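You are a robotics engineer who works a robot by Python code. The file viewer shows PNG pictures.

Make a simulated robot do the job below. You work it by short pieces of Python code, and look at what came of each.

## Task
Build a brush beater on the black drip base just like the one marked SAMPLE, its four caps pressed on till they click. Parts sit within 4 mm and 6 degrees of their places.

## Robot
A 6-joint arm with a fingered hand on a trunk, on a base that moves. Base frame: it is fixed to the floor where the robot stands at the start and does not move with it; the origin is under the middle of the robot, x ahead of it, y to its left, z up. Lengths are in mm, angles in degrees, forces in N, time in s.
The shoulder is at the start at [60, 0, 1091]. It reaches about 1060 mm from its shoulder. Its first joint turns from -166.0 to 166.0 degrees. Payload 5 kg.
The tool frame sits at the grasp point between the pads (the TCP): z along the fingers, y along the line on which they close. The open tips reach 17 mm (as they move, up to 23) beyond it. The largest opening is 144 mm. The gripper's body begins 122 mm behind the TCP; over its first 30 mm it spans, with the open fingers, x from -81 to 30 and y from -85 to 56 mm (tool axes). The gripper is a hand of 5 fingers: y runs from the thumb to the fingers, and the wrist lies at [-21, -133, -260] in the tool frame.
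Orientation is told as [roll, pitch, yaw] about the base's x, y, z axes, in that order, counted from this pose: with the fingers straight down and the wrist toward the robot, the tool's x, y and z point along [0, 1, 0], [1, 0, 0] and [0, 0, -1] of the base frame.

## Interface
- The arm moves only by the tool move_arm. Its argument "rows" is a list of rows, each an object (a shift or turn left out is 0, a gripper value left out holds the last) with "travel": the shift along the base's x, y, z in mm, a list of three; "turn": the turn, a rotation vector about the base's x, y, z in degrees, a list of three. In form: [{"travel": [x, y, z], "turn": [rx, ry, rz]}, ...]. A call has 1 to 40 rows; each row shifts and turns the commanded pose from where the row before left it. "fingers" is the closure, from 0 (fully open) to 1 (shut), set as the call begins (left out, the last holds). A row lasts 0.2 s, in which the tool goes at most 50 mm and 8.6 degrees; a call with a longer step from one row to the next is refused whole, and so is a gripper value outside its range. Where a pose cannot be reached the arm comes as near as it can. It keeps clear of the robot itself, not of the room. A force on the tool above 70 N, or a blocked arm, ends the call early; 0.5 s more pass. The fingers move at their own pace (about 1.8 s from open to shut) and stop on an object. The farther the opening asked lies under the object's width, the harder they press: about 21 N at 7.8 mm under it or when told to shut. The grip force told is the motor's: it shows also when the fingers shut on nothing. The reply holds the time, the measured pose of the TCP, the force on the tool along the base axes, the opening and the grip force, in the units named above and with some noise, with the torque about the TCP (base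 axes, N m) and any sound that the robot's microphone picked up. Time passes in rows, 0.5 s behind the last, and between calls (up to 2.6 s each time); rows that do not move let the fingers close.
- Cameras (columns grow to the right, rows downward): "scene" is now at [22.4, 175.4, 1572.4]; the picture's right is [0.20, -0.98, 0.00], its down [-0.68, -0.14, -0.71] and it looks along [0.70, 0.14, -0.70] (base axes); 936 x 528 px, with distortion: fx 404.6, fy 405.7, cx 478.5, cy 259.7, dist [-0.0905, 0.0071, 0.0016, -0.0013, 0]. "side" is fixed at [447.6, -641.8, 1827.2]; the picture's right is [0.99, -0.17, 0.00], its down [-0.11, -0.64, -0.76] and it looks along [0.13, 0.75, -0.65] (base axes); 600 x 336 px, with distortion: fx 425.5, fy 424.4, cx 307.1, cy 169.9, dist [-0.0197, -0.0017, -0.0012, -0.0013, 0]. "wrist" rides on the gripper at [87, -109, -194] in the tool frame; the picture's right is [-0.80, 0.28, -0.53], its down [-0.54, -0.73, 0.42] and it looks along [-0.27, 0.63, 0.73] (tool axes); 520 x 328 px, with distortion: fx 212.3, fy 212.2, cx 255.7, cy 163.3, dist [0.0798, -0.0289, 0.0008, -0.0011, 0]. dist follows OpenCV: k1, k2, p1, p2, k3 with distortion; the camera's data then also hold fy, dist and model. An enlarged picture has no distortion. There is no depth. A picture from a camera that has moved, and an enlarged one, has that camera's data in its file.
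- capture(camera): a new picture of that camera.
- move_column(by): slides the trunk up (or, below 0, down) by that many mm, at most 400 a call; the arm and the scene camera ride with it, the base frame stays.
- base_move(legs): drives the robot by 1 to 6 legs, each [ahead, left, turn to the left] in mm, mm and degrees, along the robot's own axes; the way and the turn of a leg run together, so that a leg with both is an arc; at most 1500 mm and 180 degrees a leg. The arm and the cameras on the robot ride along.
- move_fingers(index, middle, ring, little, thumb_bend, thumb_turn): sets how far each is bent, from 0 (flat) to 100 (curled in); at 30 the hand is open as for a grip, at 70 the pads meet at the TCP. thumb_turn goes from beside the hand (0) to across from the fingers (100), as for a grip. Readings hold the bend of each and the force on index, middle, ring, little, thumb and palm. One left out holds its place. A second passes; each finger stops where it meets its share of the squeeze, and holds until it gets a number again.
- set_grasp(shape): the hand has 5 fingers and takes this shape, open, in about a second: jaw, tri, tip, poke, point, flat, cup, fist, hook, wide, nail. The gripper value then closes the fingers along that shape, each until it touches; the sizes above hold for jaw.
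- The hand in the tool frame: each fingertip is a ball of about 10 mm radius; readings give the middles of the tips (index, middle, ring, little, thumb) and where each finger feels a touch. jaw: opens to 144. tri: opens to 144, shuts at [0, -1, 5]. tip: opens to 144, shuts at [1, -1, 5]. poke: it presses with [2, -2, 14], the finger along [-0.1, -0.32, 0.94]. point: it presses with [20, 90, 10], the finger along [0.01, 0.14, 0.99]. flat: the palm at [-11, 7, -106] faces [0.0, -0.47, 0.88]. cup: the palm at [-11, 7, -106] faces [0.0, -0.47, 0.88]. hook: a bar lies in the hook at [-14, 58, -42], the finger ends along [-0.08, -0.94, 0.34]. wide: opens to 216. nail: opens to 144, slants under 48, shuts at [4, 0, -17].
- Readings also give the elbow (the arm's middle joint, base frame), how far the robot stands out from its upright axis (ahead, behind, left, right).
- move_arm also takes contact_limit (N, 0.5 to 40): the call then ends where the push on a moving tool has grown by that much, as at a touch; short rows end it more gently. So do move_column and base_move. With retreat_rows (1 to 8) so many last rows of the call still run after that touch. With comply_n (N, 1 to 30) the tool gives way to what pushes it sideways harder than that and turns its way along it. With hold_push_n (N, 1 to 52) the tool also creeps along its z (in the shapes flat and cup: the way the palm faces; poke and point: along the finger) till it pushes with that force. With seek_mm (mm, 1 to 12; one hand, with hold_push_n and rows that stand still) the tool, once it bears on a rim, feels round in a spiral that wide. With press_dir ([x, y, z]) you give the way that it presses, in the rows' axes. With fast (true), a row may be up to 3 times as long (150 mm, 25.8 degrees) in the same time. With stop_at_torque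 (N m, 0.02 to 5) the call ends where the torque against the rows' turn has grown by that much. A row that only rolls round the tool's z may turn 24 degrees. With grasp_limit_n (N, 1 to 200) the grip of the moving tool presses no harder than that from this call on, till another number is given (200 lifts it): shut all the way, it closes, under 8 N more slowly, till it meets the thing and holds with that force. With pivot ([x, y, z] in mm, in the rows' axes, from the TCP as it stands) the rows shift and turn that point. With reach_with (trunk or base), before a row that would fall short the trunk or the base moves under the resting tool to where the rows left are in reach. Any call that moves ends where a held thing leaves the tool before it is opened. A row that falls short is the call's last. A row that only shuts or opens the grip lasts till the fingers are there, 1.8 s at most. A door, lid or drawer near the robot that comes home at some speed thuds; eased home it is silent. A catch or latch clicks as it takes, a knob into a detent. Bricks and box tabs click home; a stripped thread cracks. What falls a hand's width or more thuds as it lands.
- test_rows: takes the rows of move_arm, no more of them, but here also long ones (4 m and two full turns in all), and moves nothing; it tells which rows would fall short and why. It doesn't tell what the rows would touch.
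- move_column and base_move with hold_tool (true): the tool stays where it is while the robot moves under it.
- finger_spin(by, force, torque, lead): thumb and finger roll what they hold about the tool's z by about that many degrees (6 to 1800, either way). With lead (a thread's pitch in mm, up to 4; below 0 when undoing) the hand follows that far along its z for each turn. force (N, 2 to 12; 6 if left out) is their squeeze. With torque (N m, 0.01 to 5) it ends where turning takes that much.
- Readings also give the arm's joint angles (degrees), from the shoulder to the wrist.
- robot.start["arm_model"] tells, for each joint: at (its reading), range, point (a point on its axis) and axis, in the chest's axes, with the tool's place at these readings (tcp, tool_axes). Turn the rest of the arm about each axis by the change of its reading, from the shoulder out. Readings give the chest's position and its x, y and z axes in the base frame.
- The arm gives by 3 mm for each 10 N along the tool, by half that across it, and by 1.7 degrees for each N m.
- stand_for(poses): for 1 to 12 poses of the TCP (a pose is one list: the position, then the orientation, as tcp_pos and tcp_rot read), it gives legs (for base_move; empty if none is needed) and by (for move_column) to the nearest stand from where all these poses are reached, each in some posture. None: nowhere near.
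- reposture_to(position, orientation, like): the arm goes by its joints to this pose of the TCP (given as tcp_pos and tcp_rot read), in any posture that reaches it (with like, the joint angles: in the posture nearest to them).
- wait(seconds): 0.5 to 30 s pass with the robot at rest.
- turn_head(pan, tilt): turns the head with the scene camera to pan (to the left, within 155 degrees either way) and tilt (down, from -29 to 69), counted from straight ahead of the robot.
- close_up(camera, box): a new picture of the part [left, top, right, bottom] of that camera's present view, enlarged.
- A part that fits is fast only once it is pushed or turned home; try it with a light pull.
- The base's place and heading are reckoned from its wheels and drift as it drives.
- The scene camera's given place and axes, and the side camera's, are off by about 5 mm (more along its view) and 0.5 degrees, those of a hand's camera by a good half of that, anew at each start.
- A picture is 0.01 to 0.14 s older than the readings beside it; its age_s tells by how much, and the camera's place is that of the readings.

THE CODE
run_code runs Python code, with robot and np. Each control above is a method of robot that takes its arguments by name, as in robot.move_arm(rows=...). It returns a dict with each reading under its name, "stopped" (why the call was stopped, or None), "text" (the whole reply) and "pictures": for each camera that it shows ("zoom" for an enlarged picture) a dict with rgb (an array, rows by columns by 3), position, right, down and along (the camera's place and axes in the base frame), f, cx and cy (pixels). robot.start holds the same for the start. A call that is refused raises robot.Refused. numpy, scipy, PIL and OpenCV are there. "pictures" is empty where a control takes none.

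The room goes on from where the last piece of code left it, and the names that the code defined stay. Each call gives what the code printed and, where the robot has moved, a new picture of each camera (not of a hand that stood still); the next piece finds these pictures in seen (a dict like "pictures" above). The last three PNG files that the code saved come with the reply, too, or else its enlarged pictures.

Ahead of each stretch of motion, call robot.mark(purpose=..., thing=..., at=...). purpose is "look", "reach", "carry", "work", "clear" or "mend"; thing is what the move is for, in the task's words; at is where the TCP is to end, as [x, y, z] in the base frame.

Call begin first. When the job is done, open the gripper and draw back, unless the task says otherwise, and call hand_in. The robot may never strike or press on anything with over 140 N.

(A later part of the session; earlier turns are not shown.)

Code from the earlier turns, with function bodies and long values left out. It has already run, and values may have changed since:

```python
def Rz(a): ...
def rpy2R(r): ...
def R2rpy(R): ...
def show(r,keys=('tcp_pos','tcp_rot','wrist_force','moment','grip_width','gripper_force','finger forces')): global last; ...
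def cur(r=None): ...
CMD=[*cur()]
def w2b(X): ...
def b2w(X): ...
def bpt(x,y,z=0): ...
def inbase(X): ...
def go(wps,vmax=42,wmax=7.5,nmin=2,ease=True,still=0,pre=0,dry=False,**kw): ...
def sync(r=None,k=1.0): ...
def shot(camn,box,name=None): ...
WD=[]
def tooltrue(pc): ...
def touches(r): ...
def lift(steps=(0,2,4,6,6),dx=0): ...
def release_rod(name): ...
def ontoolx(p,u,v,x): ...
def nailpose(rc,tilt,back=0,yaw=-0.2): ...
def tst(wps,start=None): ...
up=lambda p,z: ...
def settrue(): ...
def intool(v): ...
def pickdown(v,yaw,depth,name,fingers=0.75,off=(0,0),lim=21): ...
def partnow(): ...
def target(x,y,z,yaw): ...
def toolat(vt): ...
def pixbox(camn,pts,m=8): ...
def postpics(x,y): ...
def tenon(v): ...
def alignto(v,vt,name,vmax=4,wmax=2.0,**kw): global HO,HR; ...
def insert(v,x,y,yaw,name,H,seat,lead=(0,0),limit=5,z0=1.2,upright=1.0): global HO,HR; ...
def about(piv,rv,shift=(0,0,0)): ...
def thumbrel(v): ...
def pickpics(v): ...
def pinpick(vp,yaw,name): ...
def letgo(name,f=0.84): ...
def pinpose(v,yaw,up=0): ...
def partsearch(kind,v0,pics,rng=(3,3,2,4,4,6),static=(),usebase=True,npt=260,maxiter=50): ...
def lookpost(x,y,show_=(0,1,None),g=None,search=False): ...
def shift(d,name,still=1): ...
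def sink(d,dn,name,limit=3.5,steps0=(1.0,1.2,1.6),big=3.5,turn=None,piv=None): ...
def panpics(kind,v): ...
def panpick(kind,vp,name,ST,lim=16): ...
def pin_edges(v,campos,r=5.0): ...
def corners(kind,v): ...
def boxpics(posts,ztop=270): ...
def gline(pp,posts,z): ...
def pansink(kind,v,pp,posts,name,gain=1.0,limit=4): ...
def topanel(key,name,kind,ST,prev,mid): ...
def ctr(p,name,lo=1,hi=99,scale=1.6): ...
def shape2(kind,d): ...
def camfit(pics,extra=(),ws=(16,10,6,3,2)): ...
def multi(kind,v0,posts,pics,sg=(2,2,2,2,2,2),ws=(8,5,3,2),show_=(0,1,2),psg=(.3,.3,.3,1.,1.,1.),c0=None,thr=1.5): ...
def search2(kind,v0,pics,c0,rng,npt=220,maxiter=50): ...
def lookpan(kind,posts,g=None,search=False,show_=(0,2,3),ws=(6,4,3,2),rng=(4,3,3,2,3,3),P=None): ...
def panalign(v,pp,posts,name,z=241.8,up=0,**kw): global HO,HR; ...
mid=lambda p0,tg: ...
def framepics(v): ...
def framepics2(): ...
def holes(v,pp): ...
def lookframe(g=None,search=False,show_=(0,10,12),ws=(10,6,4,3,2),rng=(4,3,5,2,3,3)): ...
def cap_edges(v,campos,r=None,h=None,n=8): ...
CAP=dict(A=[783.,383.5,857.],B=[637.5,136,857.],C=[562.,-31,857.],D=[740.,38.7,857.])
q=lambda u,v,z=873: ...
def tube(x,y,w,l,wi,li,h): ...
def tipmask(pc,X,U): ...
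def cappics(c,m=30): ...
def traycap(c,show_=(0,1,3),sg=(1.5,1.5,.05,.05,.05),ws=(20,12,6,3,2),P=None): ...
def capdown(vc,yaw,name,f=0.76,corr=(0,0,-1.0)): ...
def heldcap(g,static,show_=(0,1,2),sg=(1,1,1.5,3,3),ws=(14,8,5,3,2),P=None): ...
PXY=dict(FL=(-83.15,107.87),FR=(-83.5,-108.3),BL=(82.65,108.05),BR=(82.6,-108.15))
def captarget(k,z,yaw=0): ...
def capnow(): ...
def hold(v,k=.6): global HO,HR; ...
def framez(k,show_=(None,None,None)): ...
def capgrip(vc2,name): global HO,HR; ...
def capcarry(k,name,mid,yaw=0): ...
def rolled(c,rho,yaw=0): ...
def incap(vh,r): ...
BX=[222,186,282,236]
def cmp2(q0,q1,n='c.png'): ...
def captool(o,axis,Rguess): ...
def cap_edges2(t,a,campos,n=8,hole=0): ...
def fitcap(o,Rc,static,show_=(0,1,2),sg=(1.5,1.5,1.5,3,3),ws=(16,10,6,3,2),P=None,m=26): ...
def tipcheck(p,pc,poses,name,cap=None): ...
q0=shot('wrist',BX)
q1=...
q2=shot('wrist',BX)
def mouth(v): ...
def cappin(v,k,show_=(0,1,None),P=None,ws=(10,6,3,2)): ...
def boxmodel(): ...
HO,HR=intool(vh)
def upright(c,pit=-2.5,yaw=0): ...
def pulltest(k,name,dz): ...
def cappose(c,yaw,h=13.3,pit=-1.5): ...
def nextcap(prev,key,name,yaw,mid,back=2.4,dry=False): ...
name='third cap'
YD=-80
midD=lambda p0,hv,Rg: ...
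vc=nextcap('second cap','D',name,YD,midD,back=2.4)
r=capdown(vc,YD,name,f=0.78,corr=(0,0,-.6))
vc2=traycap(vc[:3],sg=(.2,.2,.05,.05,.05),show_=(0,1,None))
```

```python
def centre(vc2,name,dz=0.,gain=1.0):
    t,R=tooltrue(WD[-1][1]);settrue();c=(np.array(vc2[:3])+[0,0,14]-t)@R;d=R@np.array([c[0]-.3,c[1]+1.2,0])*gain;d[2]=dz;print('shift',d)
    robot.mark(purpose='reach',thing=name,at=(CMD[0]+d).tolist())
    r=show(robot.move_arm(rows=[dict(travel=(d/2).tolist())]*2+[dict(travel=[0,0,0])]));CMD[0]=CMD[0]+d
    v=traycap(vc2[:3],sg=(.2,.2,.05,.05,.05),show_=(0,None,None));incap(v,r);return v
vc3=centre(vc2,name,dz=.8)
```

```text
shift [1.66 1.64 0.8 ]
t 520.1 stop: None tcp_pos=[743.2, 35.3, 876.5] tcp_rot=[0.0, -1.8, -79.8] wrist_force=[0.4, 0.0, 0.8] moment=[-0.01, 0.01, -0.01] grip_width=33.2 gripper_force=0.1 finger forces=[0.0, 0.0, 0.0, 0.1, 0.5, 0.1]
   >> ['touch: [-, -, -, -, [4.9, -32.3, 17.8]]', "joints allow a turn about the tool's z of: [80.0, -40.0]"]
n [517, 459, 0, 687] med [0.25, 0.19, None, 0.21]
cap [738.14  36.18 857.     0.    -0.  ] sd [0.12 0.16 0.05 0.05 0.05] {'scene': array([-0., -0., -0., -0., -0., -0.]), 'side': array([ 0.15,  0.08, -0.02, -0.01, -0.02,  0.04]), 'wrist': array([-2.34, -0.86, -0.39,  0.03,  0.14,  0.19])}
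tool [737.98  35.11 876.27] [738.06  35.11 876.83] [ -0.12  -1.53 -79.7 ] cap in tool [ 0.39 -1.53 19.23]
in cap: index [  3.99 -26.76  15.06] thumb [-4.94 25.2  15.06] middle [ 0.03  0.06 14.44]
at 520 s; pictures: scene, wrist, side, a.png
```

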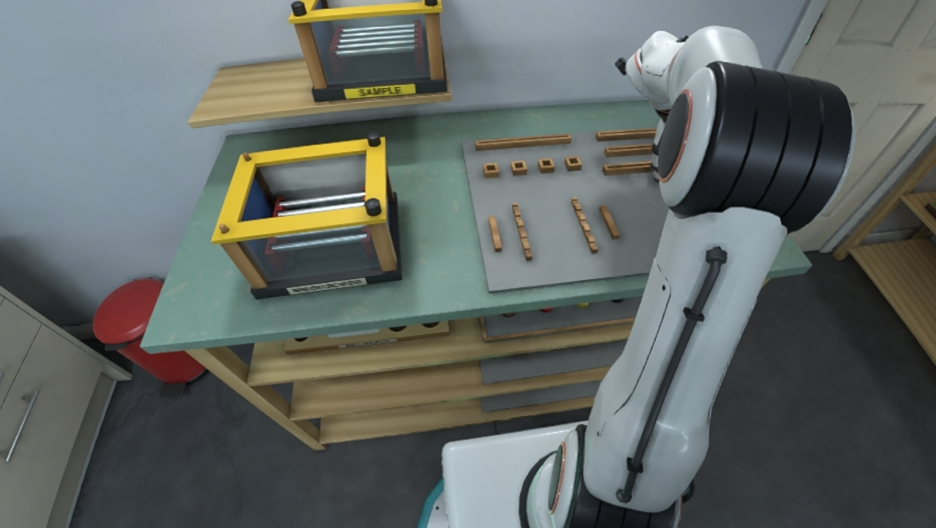

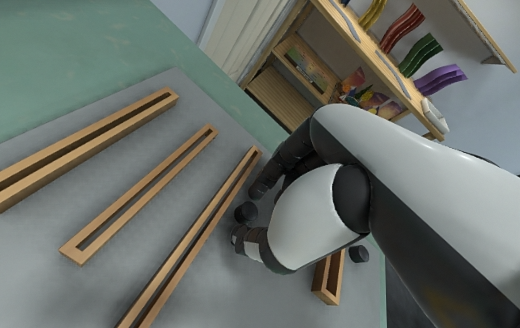

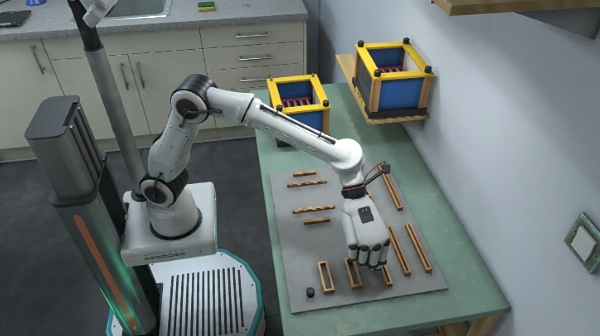

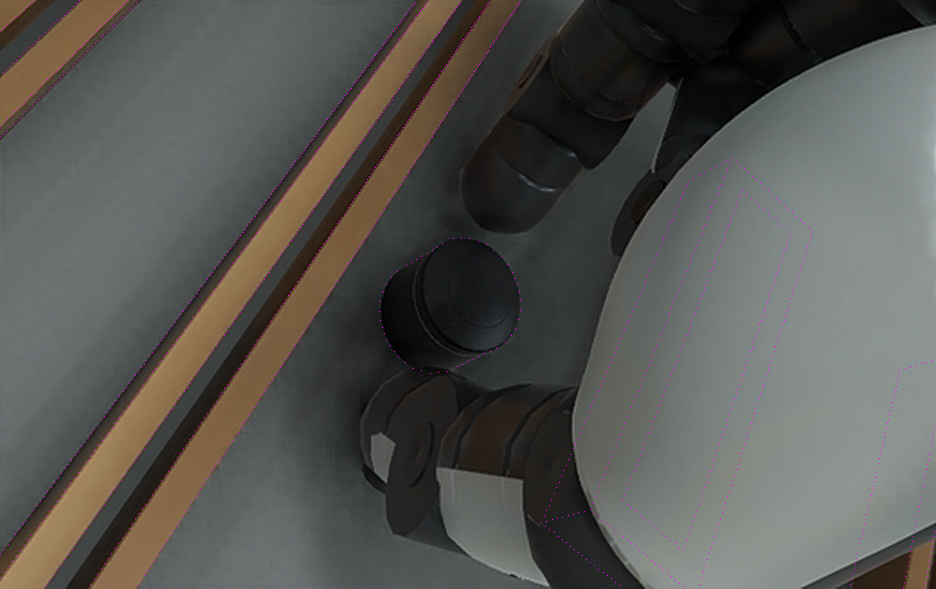

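```python
def caplift(vc,name,lim=9):
    global HO,HR,q0,q1
    HO,HR=intool(vc);settrue()
    robot.mark(purpose='reach',thing=name,at=CMD[0].tolist())
    r=show(robot.move_arm(rows=[dict(travel=[0,0,0])],fingers=1,grasp_limit_n=lim));print(r['fingertips'][0],r['fingertips'][4])
    q0=shot('wrist',BX);tc=touches(r)
    if not(tc and tc[0] is not None and tc[4] is not None): return None
    robot.mark(purpose='carry',thing=name,at=(CMD[0]+[0,0,22]).tolist())
    r=lift((2,4,6,6,4));q1=shot('wrist',BX)
    t,R=CMD;vh=fitcap(b2w(t+R@HO),R@HR,'tray',show_=(0,1,None));cmp2(q0,q1);o,Ro=intool(vh);print('in tool',o,np.degrees(Ro[:2,2]));return vh
vh=caplift(vc3,name)
```

```text
t 521.6 stop: None tcp_pos=[743.1, 35.3, 876.4] tcp_rot=[0.0, -1.8, -79.8] wrist_force=[0.3, 0.3, -0.5] moment=[-0.02, -0.03, 0.0] grip_width=19.2 gripper_force=8.8 finger forces=[7.1, 0.0, 0.0, 0.1, 7.1, 0.0]
   >> ['mean force: [-0.12, 0.3, 0.22]', 'touch: [[0.7, 12.6, 4.3], -, -, -, [1.1, -8.8, 3.7]]', "joints allow a turn about the tool's z of: [80.0, -40.0]"]
[1.2, 20.2, 5.7] [1.1, -18.0, 4.0]
t 523.1 stop: None tcp_pos=[742.9, 34.7, 898.6] tcp_rot=[0.0, -1.8, -79.8] wrist_force=[-0.1, -0.4, 0.7] moment=[0.0, 0.01, 0.01] grip_width=19.5 gripper_force=8.9 finger forces=[7.3, 0.0, 0.0, 0.0, 7.3, 0.1]
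   >> ['touch: [[-0.2, 11.8, 4.7], -, -, -, [0.7, -9.0, 4.1]]', "joints allow a turn about the tool's z of: [80.0, -40.0]"]
[[1.0, 20.6, 5.6], [-12.0, -3.7, -83.4], [-35.4, -5.8, -93.3], [-52.2, -7.8, -99.8], [1.1, -18.0, 4.0]]
n [477, 437, 0, 651] med [0.27, 0.21, None, 0.21]
cap [738.73  35.07 879.27] axis [  0.8  -2.1 100. ] sd [0.36 0.81 1.14 2.7  1.74] {'scene': array([ 0.,  0.,  0.,  0., -0.,  0.]), 'side': array([ 0.13,  0.05, -0.01, -0.01, -0.02,  0.04]), 'wrist': array([-1.69, -1.39, -1.37,  0.09,  0.11,  0.18])}
in cap: index [  3.68 -19.97  13.97] thumb [-3.13 18.06 13.71] middle [-0.81  1.38 13.72]
in tool [ 0.9  -0.36 18.58] [0.19 2.76]
at 523 s; pictures: scene, wrist, side, a.png, b.png, c.png
```

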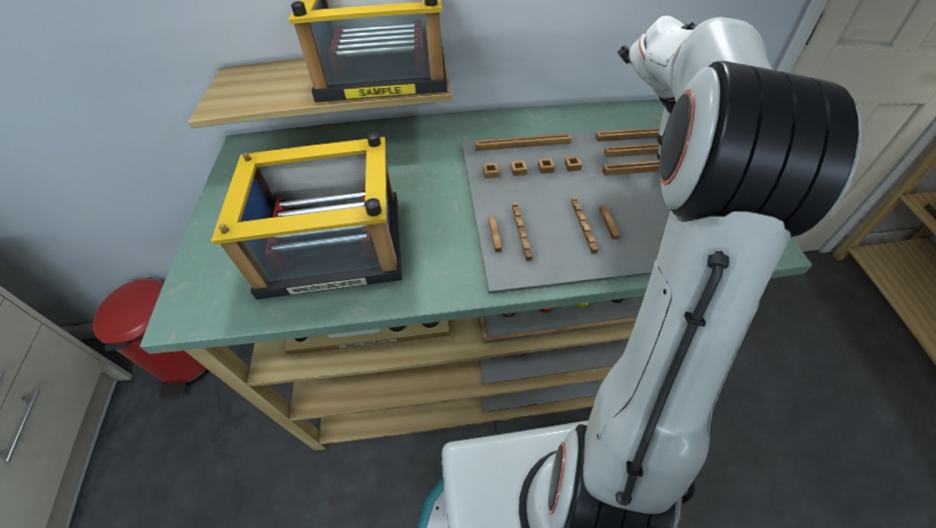

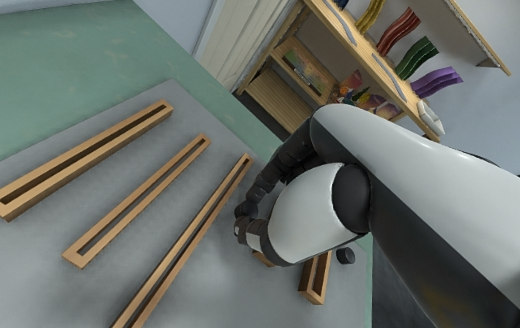

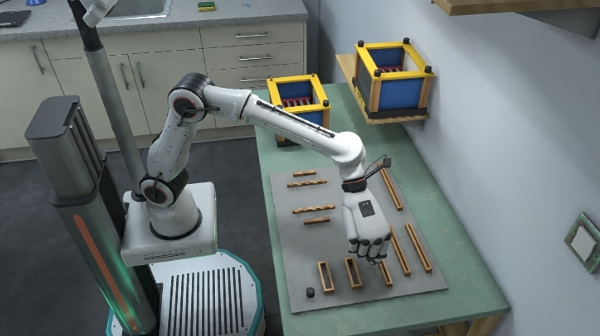

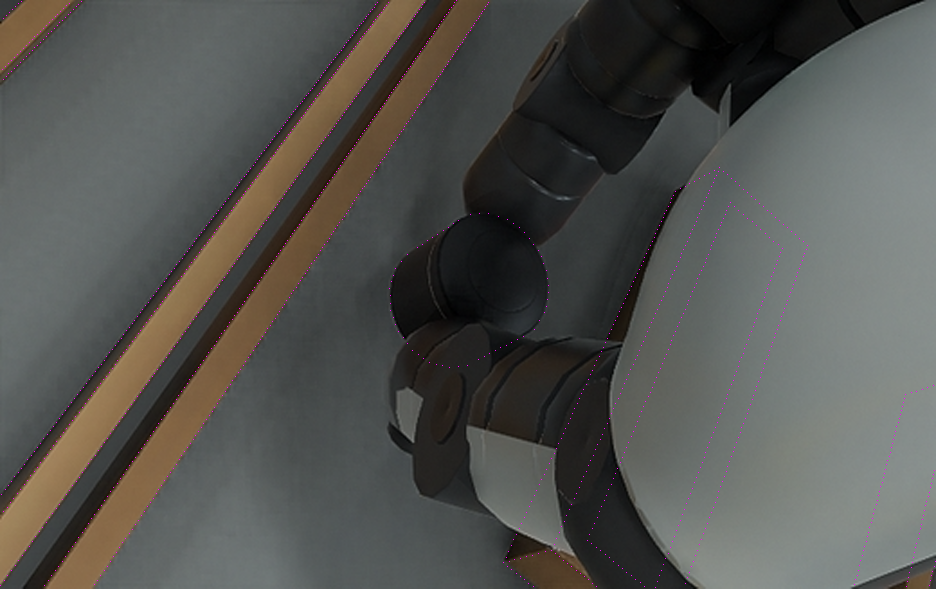

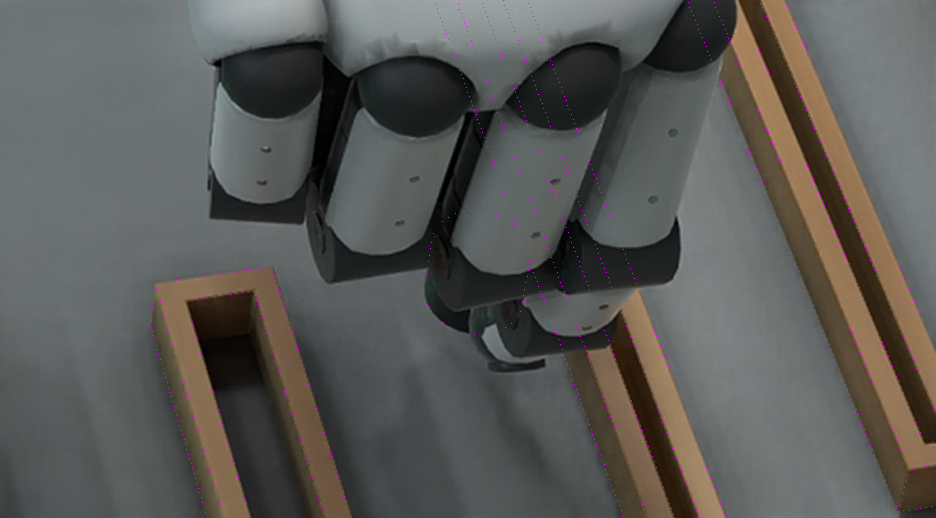

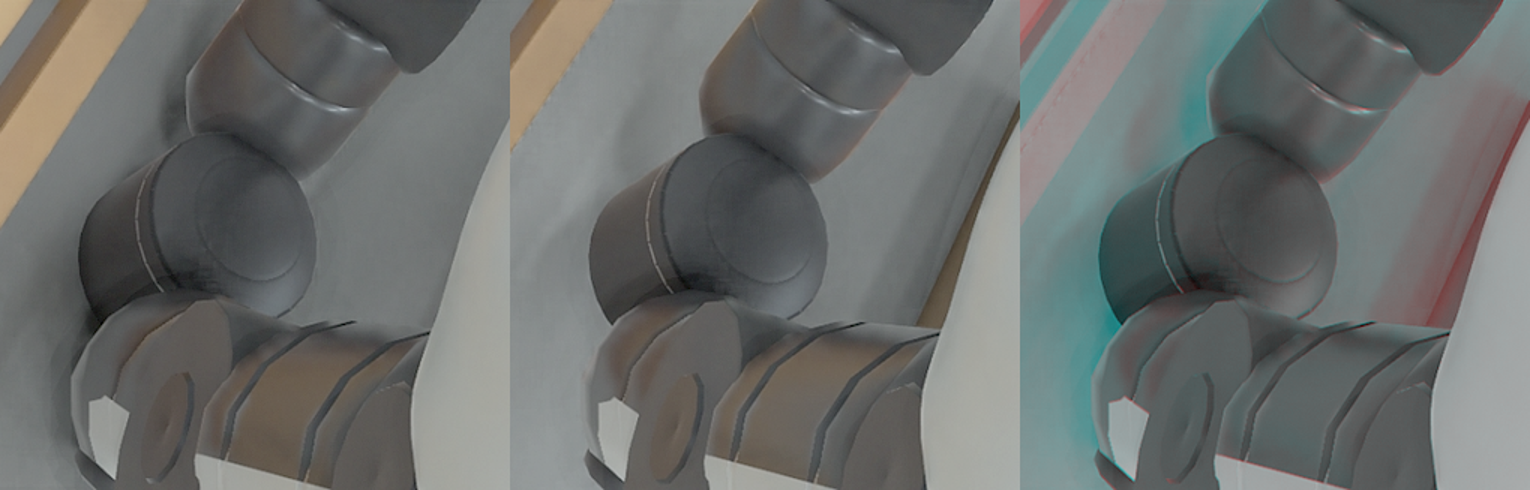

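```python
def holdcap(vh,r):
    global HO,HR
    o,Ro=intool(vh);f=np.array(r['fingertips']);settrue()
    a=Ro[:,2]*.6+.4*np.array([0,.035,-1.]);a/=np.linalg.norm(a);x=np.array([0,1.,0])-a*a[1];x/=np.linalg.norm(x);HR=np.c_[x,np.cross(a,x),a]
    HO=np.array([o[0],(f[0,1]+f[4,1])/2-14*a[1]-.3,o[2]]);print(HO,a)
def capcarry(k,name,mid,yaw=0):
    global q2
    tg,Rg=captarget(k,146,yaw);print(tg,R2rpy(Rg));p0=CMD[0].copy()
    robot.mark(purpose='carry',thing=name,at=tg.tolist())
    r=go(mid(p0,tg,Rg)+[(tg+[0,-3,7],Rg),(tg,Rg)],vmax=32,wmax=6,still=1);print(r['fingertips'][0],r['fingertips'][4])
    if r['stopped']: return None,None
    q2=shot('wrist',BX);t,R=CMD;vh=fitcap(b2w(t+R@HO),R@HR,'box',show_=(None,None,None),sg=(2,2,2,2,2),ws=(20,12,8,5,3,2));out=cappin(vh,k);cmp2(q1,q2);return out
holdcap(vh,last);k='BL'
vh,e=capcarry(k,name,lambda p0,tg,Rg:[(p0+[0,22,40],[0,-1.5,-74]),([745,300,1010],[0,-2,-32]),([743,560,1062],Rg),([741,690,1064],Rg),(tg+[1,-35,18],Rg)])
```

```text
[ 0.9   0.4  18.58] [ 0.    0.04 -1.  ]
[ 733.95  841.19 1039.8 ] [ 0.12 -2.46 -0.  ]
t 530.0 stop: None tcp_pos=[734.3, 840.8, 1039.9] tcp_rot=[0.5, -2.4, -0.1] wrist_force=[0.0, 0.1, -0.4] moment=[0.0, 0.0, 0.01] grip_width=17.9 gripper_force=9.0 finger forces=[6.7, 0.0, 0.0, 0.0, 6.8, 0.0]
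   >> ['touch: [[-0.4, 11.6, 4.6], -, -, -, [0.7, -10.3, 4.9]]', "joints allow a turn about the tool's z of: [40.0, -100.0]"]
   cmd [ 733.95  841.19 1039.8 ] [ 0.12 -2.46 -0.  ] err [ 0.03 -0.31 -0.43] [ 0.35  0.04 -0.07] rows 30
[1.1, 18.2, 4.9] [1.3, -19.1, 4.4]
n [274, 202, 0, 224] med [0.12, 0.22, None, 0.47]
cap [ 731.14  842.78 1021.64] axis [ -0.7  -0.5 100. ] sd [0.36 0.2  0.19 1.23 1.69] {'scene': array([ 0.,  0., -0.,  0.,  0.,  0.]), 'side': array([-0.01,  0.04, -0.01, -0.01,  0.  ,  0.  ]), 'wrist': array([ 1.6 , -1.64,  1.67,  0.04, -0.06,  0.11])}
in cap: index [17.96  0.1  14.62] thumb [-19.34   0.26  13.77] middle [-1.43 -0.62 14.02]
n [329, 238, 0, 273] med [0.11, 0.24, None, 0.47]
pin [ 82.66 108.05] sd [0.27 0.59] axis [-1.39  0.4  99.99] mouth rel to seat [ 1.27  0.04 18.31] sd [0.34 0.21 0.21]
at 530 s; pictures: scene, wrist, side, a.png, b.png, c.png
```

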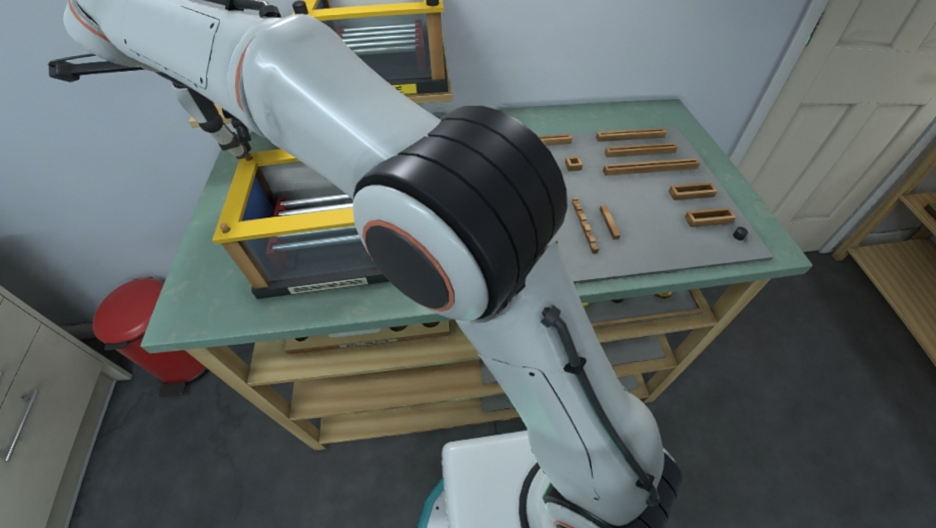

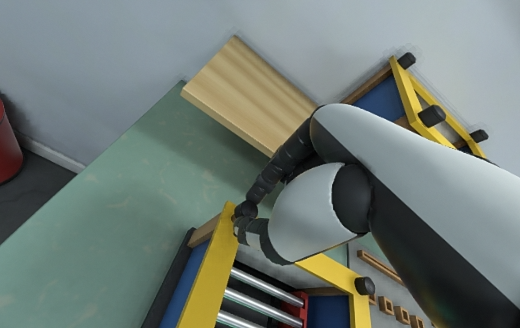

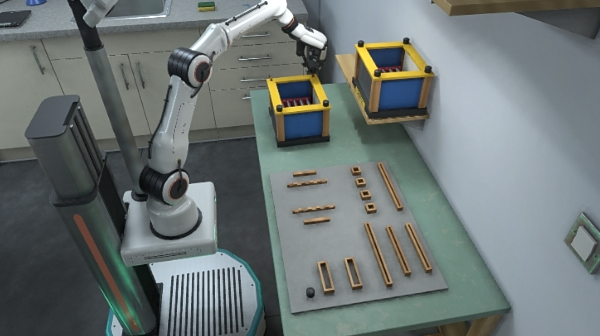

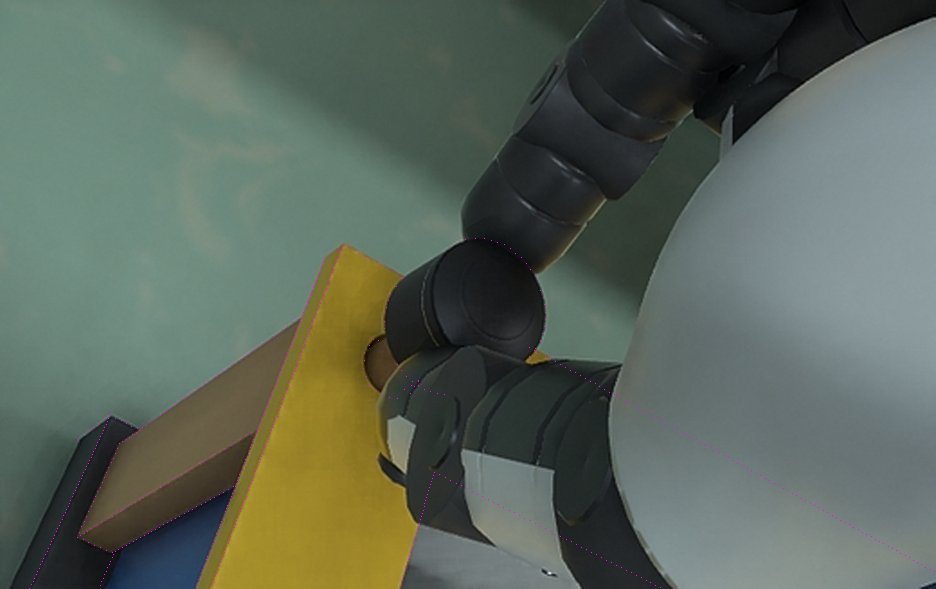

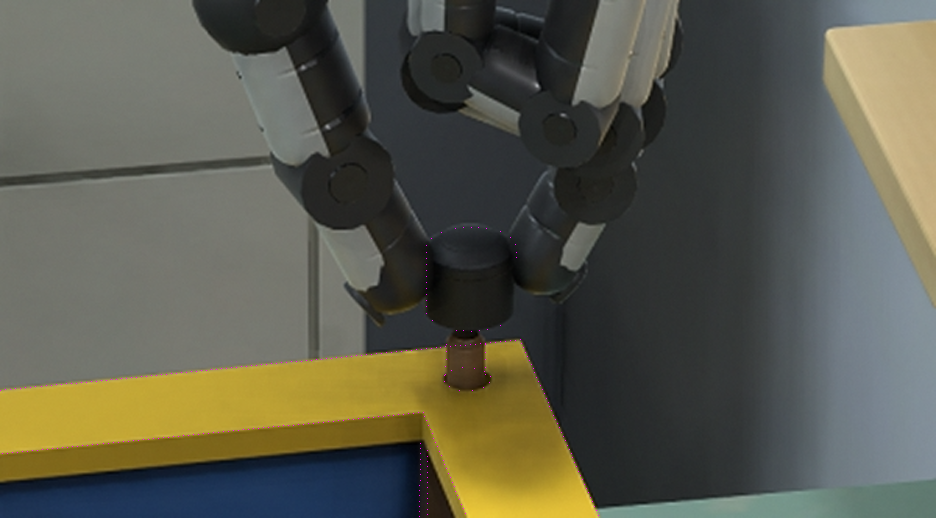

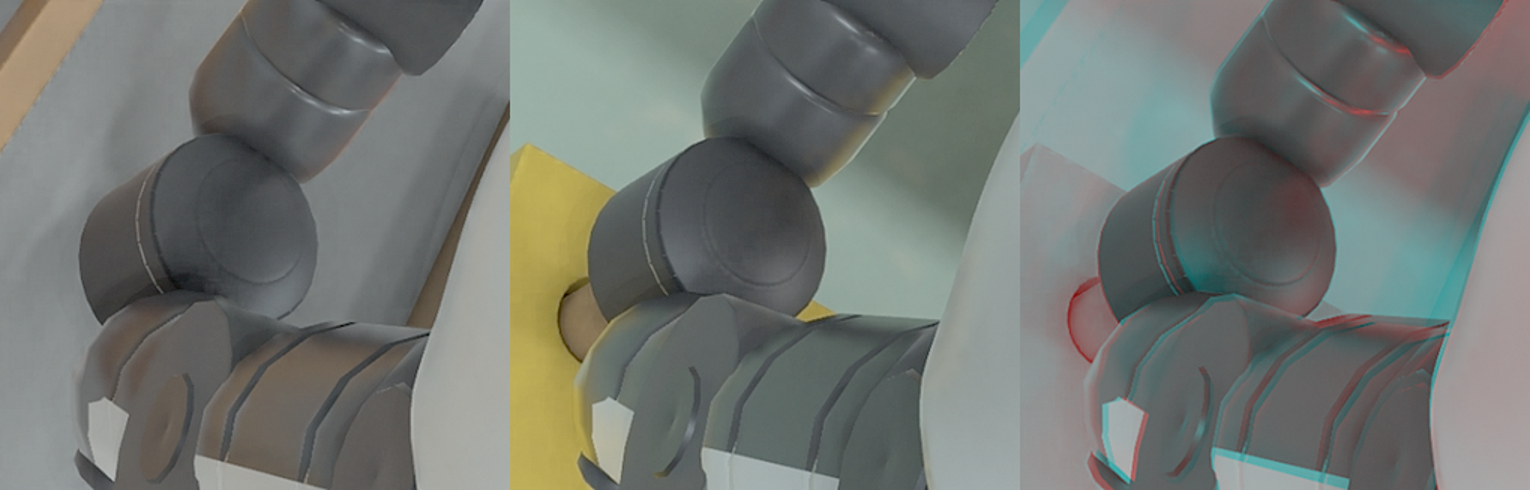

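```python
HO,HR=intool(vh)
r=sink([-e[0]+.1,-e[1],0],e[2]+2.0,name,limit=7,steps0=(2.5,2.5,1.5,1.5),big=2)
vh=fitcap(bpt(*PXY[k],129),np.eye(3),'box',show_=(0,1,None),sg=(1,1,4,2,2),ws=(24,14,8,5,3,2));print('mouth rel to seat',inbase(vh[:3])-np.r_[PXY[k],128])
```

```text
t 532.8 stop: None tcp_pos=[732.6, 840.3, 1022.7] tcp_rot=[0.5, -2.4, -0.1] wrist_force=[-0.2, -0.4, 3.0] moment=[0.01, 0.08, 0.0] grip_width=17.5 gripper_force=8.5 finger forces=[7.6, 0.1, 0.1, 0.0, 10.8, 0.1]
   >> ['touch: [[0.1, 12.2, 4.7], -, -, -, [2.7, -12.9, 9.1]]', "joints allow a turn about the tool's z of: [40.0, -100.0]", 'heard: snap']
sank 17.590845913815997 of 20.313480003710424 [1.1, 18.2, 4.9] [0.5, -17.8, 3.4]
n [303, 196, 0, 220] med [0.17, 0.29, None, 0.39]
cap [ 730.    842.57 1003.76] axis [  0.1   0.4 100. ] sd [0.27 0.18 0.16 1.16 1.56] {'scene': array([-0., -0.,  0., -0.,  0., -0.]), 'side': array([-0.01,  0.04, -0.  , -0.  , -0.  , -0.  ]), 'wrist': array([ 1.33, -2.37, -0.26,  0.01, -0.04,  0.08])}
in cap: index [17.35  0.59 15.26] thumb [-18.69  -0.03  15.17] middle [-2.04 -0.11 14.5 ]
mouth rel to seat [-0.12 -0.02  0.59]
at 533 s; pictures: scene, wrist, side, a.png, b.png
```

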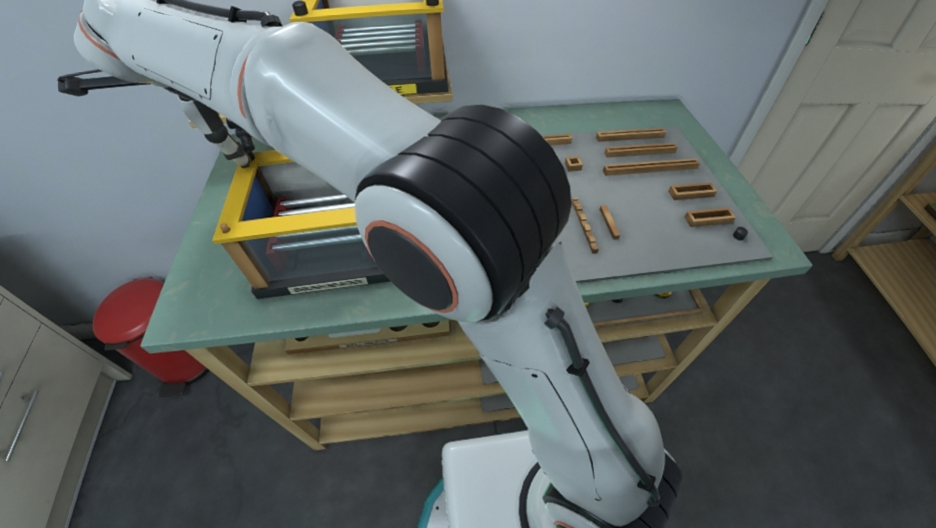

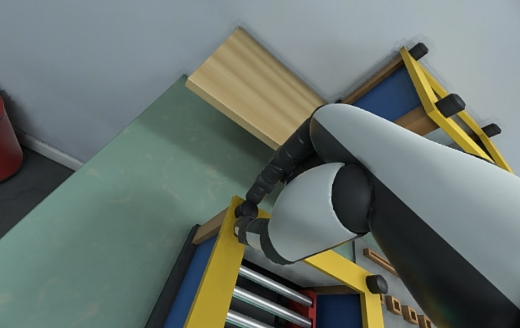

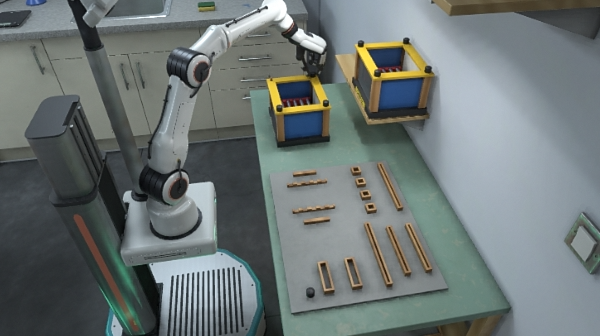

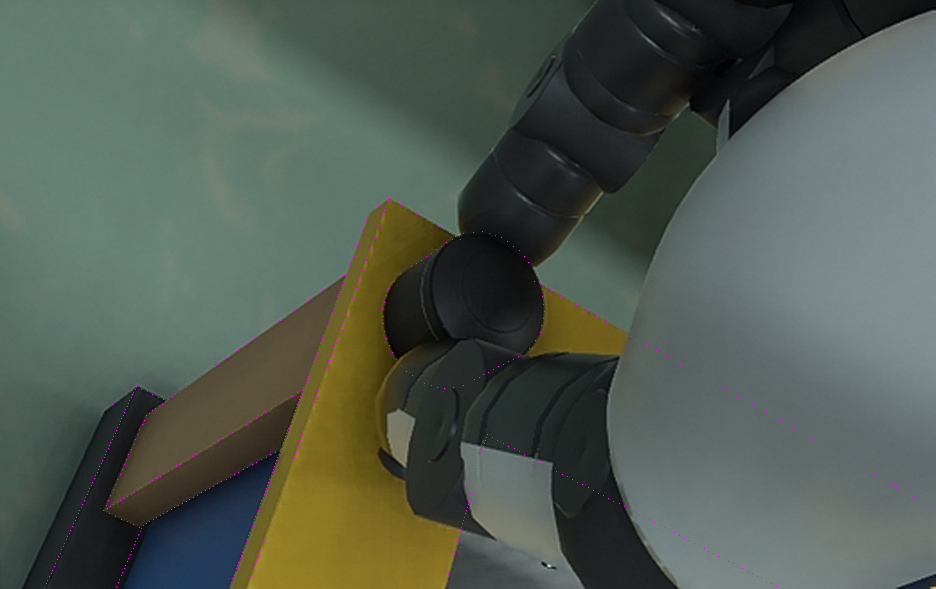

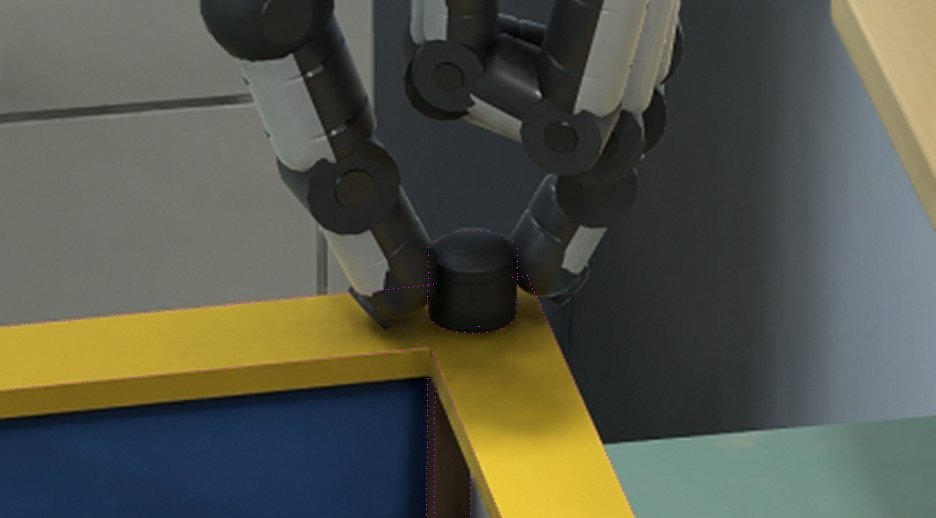

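```python
_=framez(k);r=pulltest(k,name,4.5)
```

```text
n [201, 157, 425, 302] med [0.3, 0.23, 0.27, 0.12]
part [  0.     0.21 127.32  -0.02   0.16  -0.26] sd [0.09 0.12 0.15 0.04 0.07 0.06]
{'scene': array([-0.26,  0.09, -0.28, -0.01,  0.  , -0.02]), 'side': array([-0.85, -0.19, -0.77,  0.02,  0.04, -0.06]), 'wrist': array([ 0.32, -1.5 , -0.47, -0.06,  0.02,  0.03])}
frame top at the pins {'FL': 127.53, 'FR': 127.59, 'BL': 127.06, 'BR': 127.12}
t 534.1 stop: None tcp_pos=[732.2, 841.7, 1024.2] tcp_rot=[0.4, -2.3, -0.1] wrist_force=[-0.7, 0.2, -1.2] moment=[0.01, 0.04, 0.02] grip_width=17.4 gripper_force=9.2 finger forces=[6.9, 0.1, 0.0, 0.1, 7.0, 0.0]
   >> ['mean force: [0.16, 0.0, -2.1]', 'touch: [[-0.2, 12.5, 5.5], -, -, -, [2.1, -10.2, 4.7]]', "joints allow a turn about the tool's z of: [40.0, -100.0]"]
[1.1, 18.2, 4.9] [0.5, -19.3, 5.0]
n [200, 162, 426, 309] med [0.2, 0.21, 0.3, 0.14]
part [ -0.12   0.15 127.74   0.03   0.1   -0.2 ] sd [0.09 0.11 0.14 0.04 0.07 0.06]
{'scene': array([-0.37,  0.14, -0.25, -0.01, -0.  , -0.02]), 'side': array([-0.14,  0.  , -1.02,  0.02,  0.  , -0.  ]), 'wrist': array([-1.11, -1.84, -0.23, -0.08,  0.08,  0.  ])}
frame top at the pins {'FL': 127.93, 'FR': 127.84, 'BL': 127.65, 'BR': 127.55}
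at 534 s; pictures: scene, wrist, side, a.png
```

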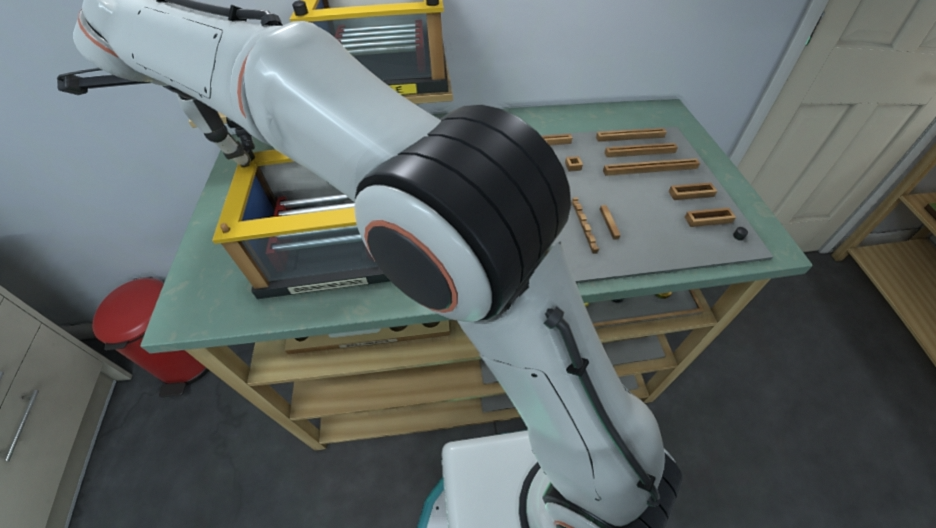

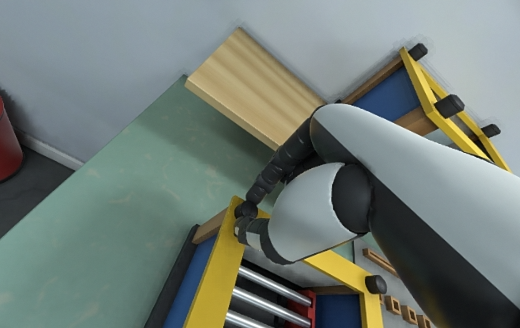

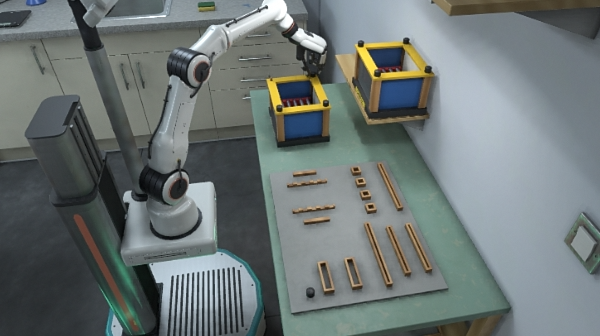

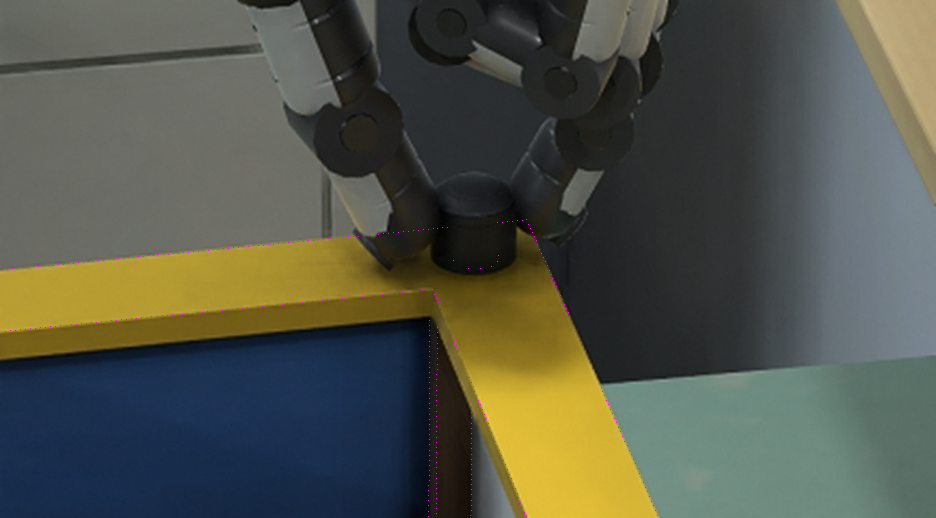

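```python
name='fourth cap';YC=-40
midC=lambda p0,hv,Rg:[(p0+[-10,-50,40],None),([690,560,1062],[0,-2,0]),([625,230,1000],[0,-1.5,-22])]
nextcap('third cap','C',name,YC,midC,dry=True)
vc=nextcap('third cap','C',name,YC,midC,back=1.2)
```

```text
26 every row is in reach
fingertips at the last pose, as now bent (base frame): [[581.0, -45.0, 872.0], [554.0, -39.0, 959.0], [536.0, -55.0, 969.0], [524.0, -66.0, 976.0], [552.0, -22.0, 871.0]]
t 534.6 stop: None tcp_pos=[731.4, 840.3, 1022.7] tcp_rot=[0.4, -2.4, 0.0] wrist_force=[0.3, -0.8, -1.7] moment=[0.01, 0.04, -0.02] grip_width=17.4 gripper_force=9.1 finger forces=[6.9, 0.0, 0.0, 0.0, 7.1, 0.0]
   >> ['touch: [[0.0, 12.5, 5.5], -, -, -, [1.4, -9.4, 4.8]]', "joints allow a turn about the tool's z of: [40.0, -100.0]"]
t 536.2 stop: None tcp_pos=[731.3, 840.4, 1023.1] tcp_rot=[0.4, -2.4, 0.0] wrist_force=[-1.0, 0.0, 0.4] moment=[0.01, -0.01, 0.02] grip_width=33.1 gripper_force=0.0 finger forces=[0.0, 0.0, 0.1, 0.0, 0.0, 0.1]
   >> ['mean force: [-0.2, -0.06, -0.32]', "joints allow a turn about the tool's z of: [40.0, -100.0]"]
[0.1, 28.0, 5.9] [-0.5, -29.1, 4.7]
t 542.2 stop: None tcp_pos=[567.9, -32.9, 900.8] tcp_rot=[-0.1, -1.4, -39.7] wrist_force=[0.5, -1.0, 0.6] moment=[0.05, 0.02, 0.0] grip_width=33.1 gripper_force=0.0 finger forces=[0.1, 0.0, 0.0, 0.0, 0.0, 0.1]
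   >> ["joints allow a turn about the tool's z of: [0.0, -110.0]"]
   cmd [566.71 -33.   901.21] [  0.   -1.5 -40. ] err [1.1  0.12 0.39] [0.07 0.13 0.25] rows 26
[0.1, 28.0, 5.9] [-0.5, -29.1, 4.7]
n [172, 24, 0, 493] med [0.28, 0.12, None, 0.13]
cap [561.38 -31.6  857.    -0.    -0.  ] sd [0.14 0.18 0.05 0.05 0.05] {'scene': array([ 0.,  0.,  0., -0., -0.,  0.]), 'side': array([-0.68, -0.  , -0.16, -0.02,  0.12,  0.08]), 'wrist': array([-1.79, -0.59, -1.92, -0.1 , -0.13,  0.12])}
tool [562.51 -32.1  900.72] [561.91 -32.48 901.24] [  0.04  -1.48 -39.69] cap in tool [-0.36 -2.31 43.67]
at 542 s; pictures: scene, wrist, side, a.png, b.png, c.png
```

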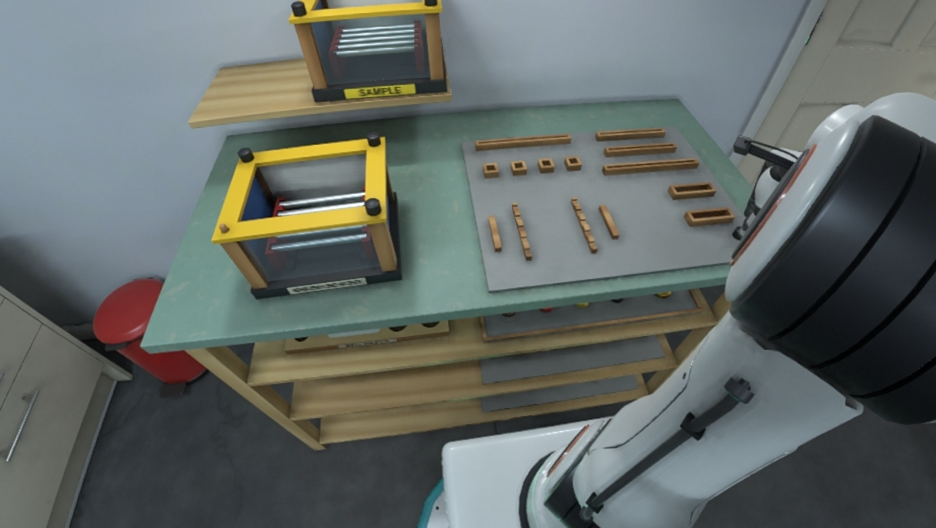

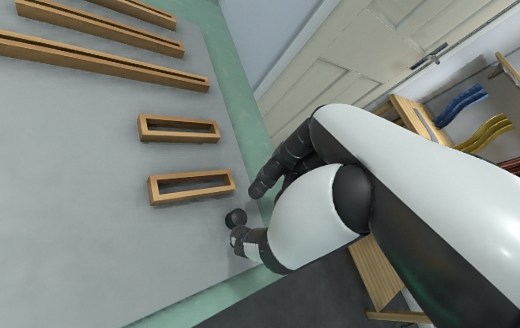

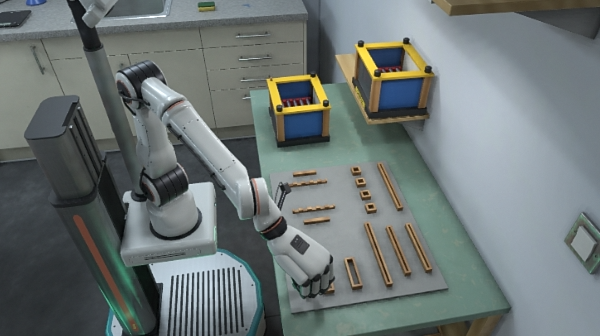

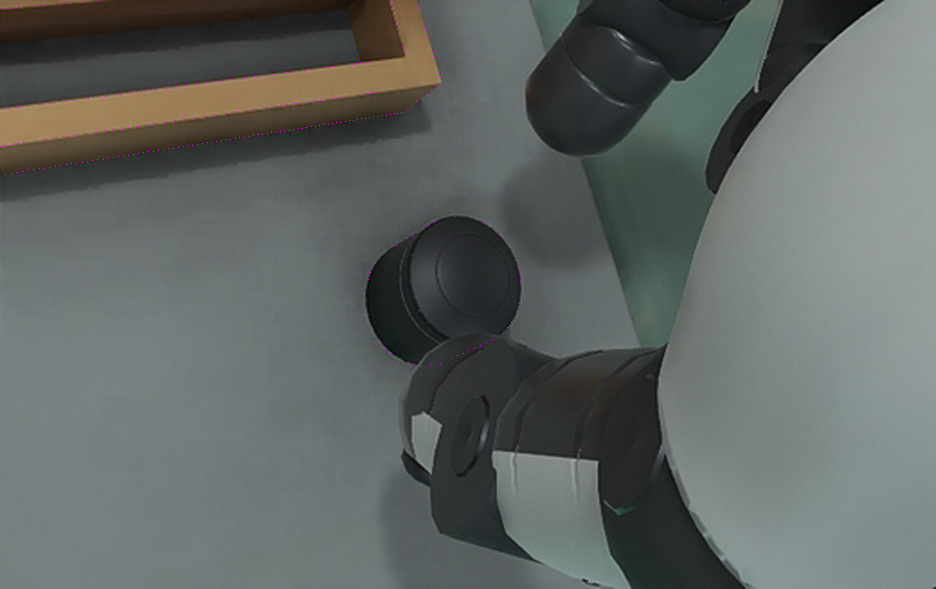

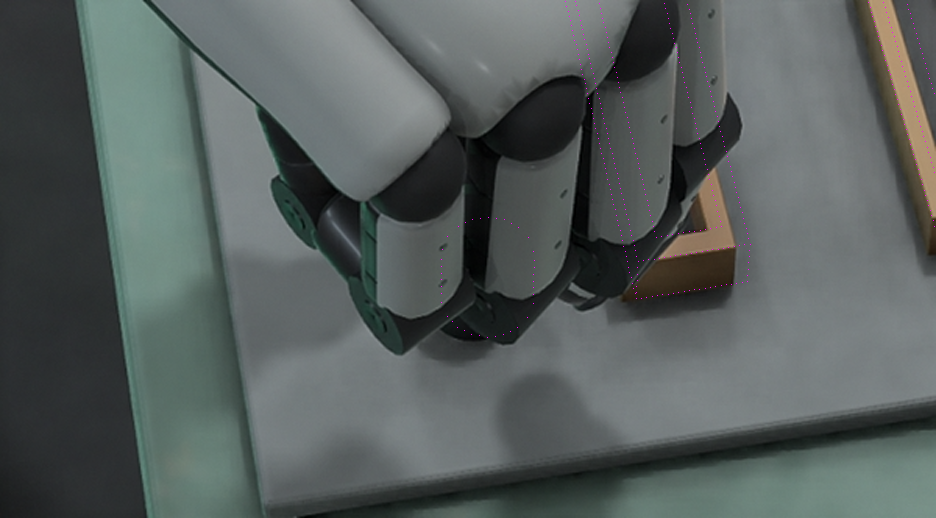

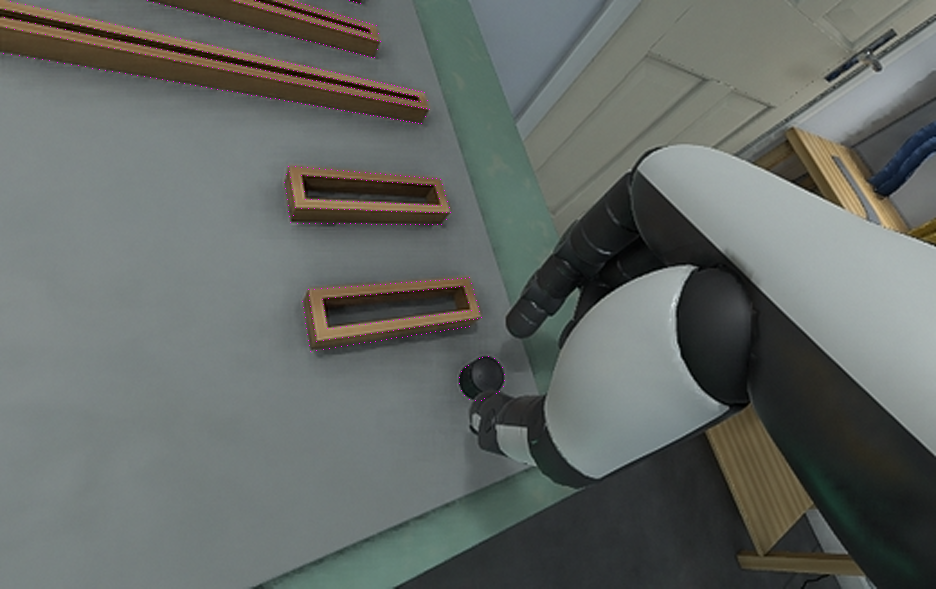

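```python
r=capdown(vc,YC,name,f=0.78,corr=(0,0,-.3))
vc2=traycap(vc[:3],sg=(.2,.2,.05,.05,.05),show_=(0,3,None));incap(vc2,r)
```

```text
t 544.4 stop: stopped in row 7: the force on the tool changed by as much as was asked; the commanded pose now lies on the row's line, as far along as the tool got tcp_pos=[566.0, -32.8, 876.7] tcp_rot=[0.0, -1.3, -40.3] wrist_force=[0.5, 0.0, 1.8] moment=[0.03, 0.04, 0.0] grip_width=32.1 gripper_force=0.1 finger forces=[0.1, 0.0, 0.0, 0.0, 0.9, 0.0]
   >> ['touch: [-, -, -, -, [5.0, -31.2, 17.5]]', "joints allow a turn about the tool's z of: [0.0, 0.0]", "stopped in row 7: the force on the tool changed by as much as was asked; the commanded pose now lies on the row's line, as far along as the tool got"]
   now [565.57 -32.61 876.56] [  0.06  -1.22 -40.3 ]
[0.4, 26.3, 6.7] [-0.5, -26.7, 4.1]
n [171, 25, 0, 402] med [0.25, 0.12, None, 0.15]
cap [561.39 -31.58 857.    -0.    -0.  ] sd [0.11 0.14 0.05 0.05 0.05] {'scene': array([ 0.,  0., -0., -0.,  0., -0.]), 'side': array([-0.68, -0.  , -0.16, -0.02,  0.12,  0.08]), 'wrist': array([-0.85, -0.92, -1.97, -0.17, -0.17,  0.17])}
tool [561.1  -32.18 874.84] [560.44 -32.12 876.47] [  0.1   -1.37 -40.14] cap in tool [ 0.61 -0.59 17.84]
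in cap: index [ 20.2  -17.34  11.78] thumb [-20.94  16.17  13.11] middle [-0.85  0.41 13.02]
at 544 s; pictures: scene, wrist, side, a.png, b.png
```

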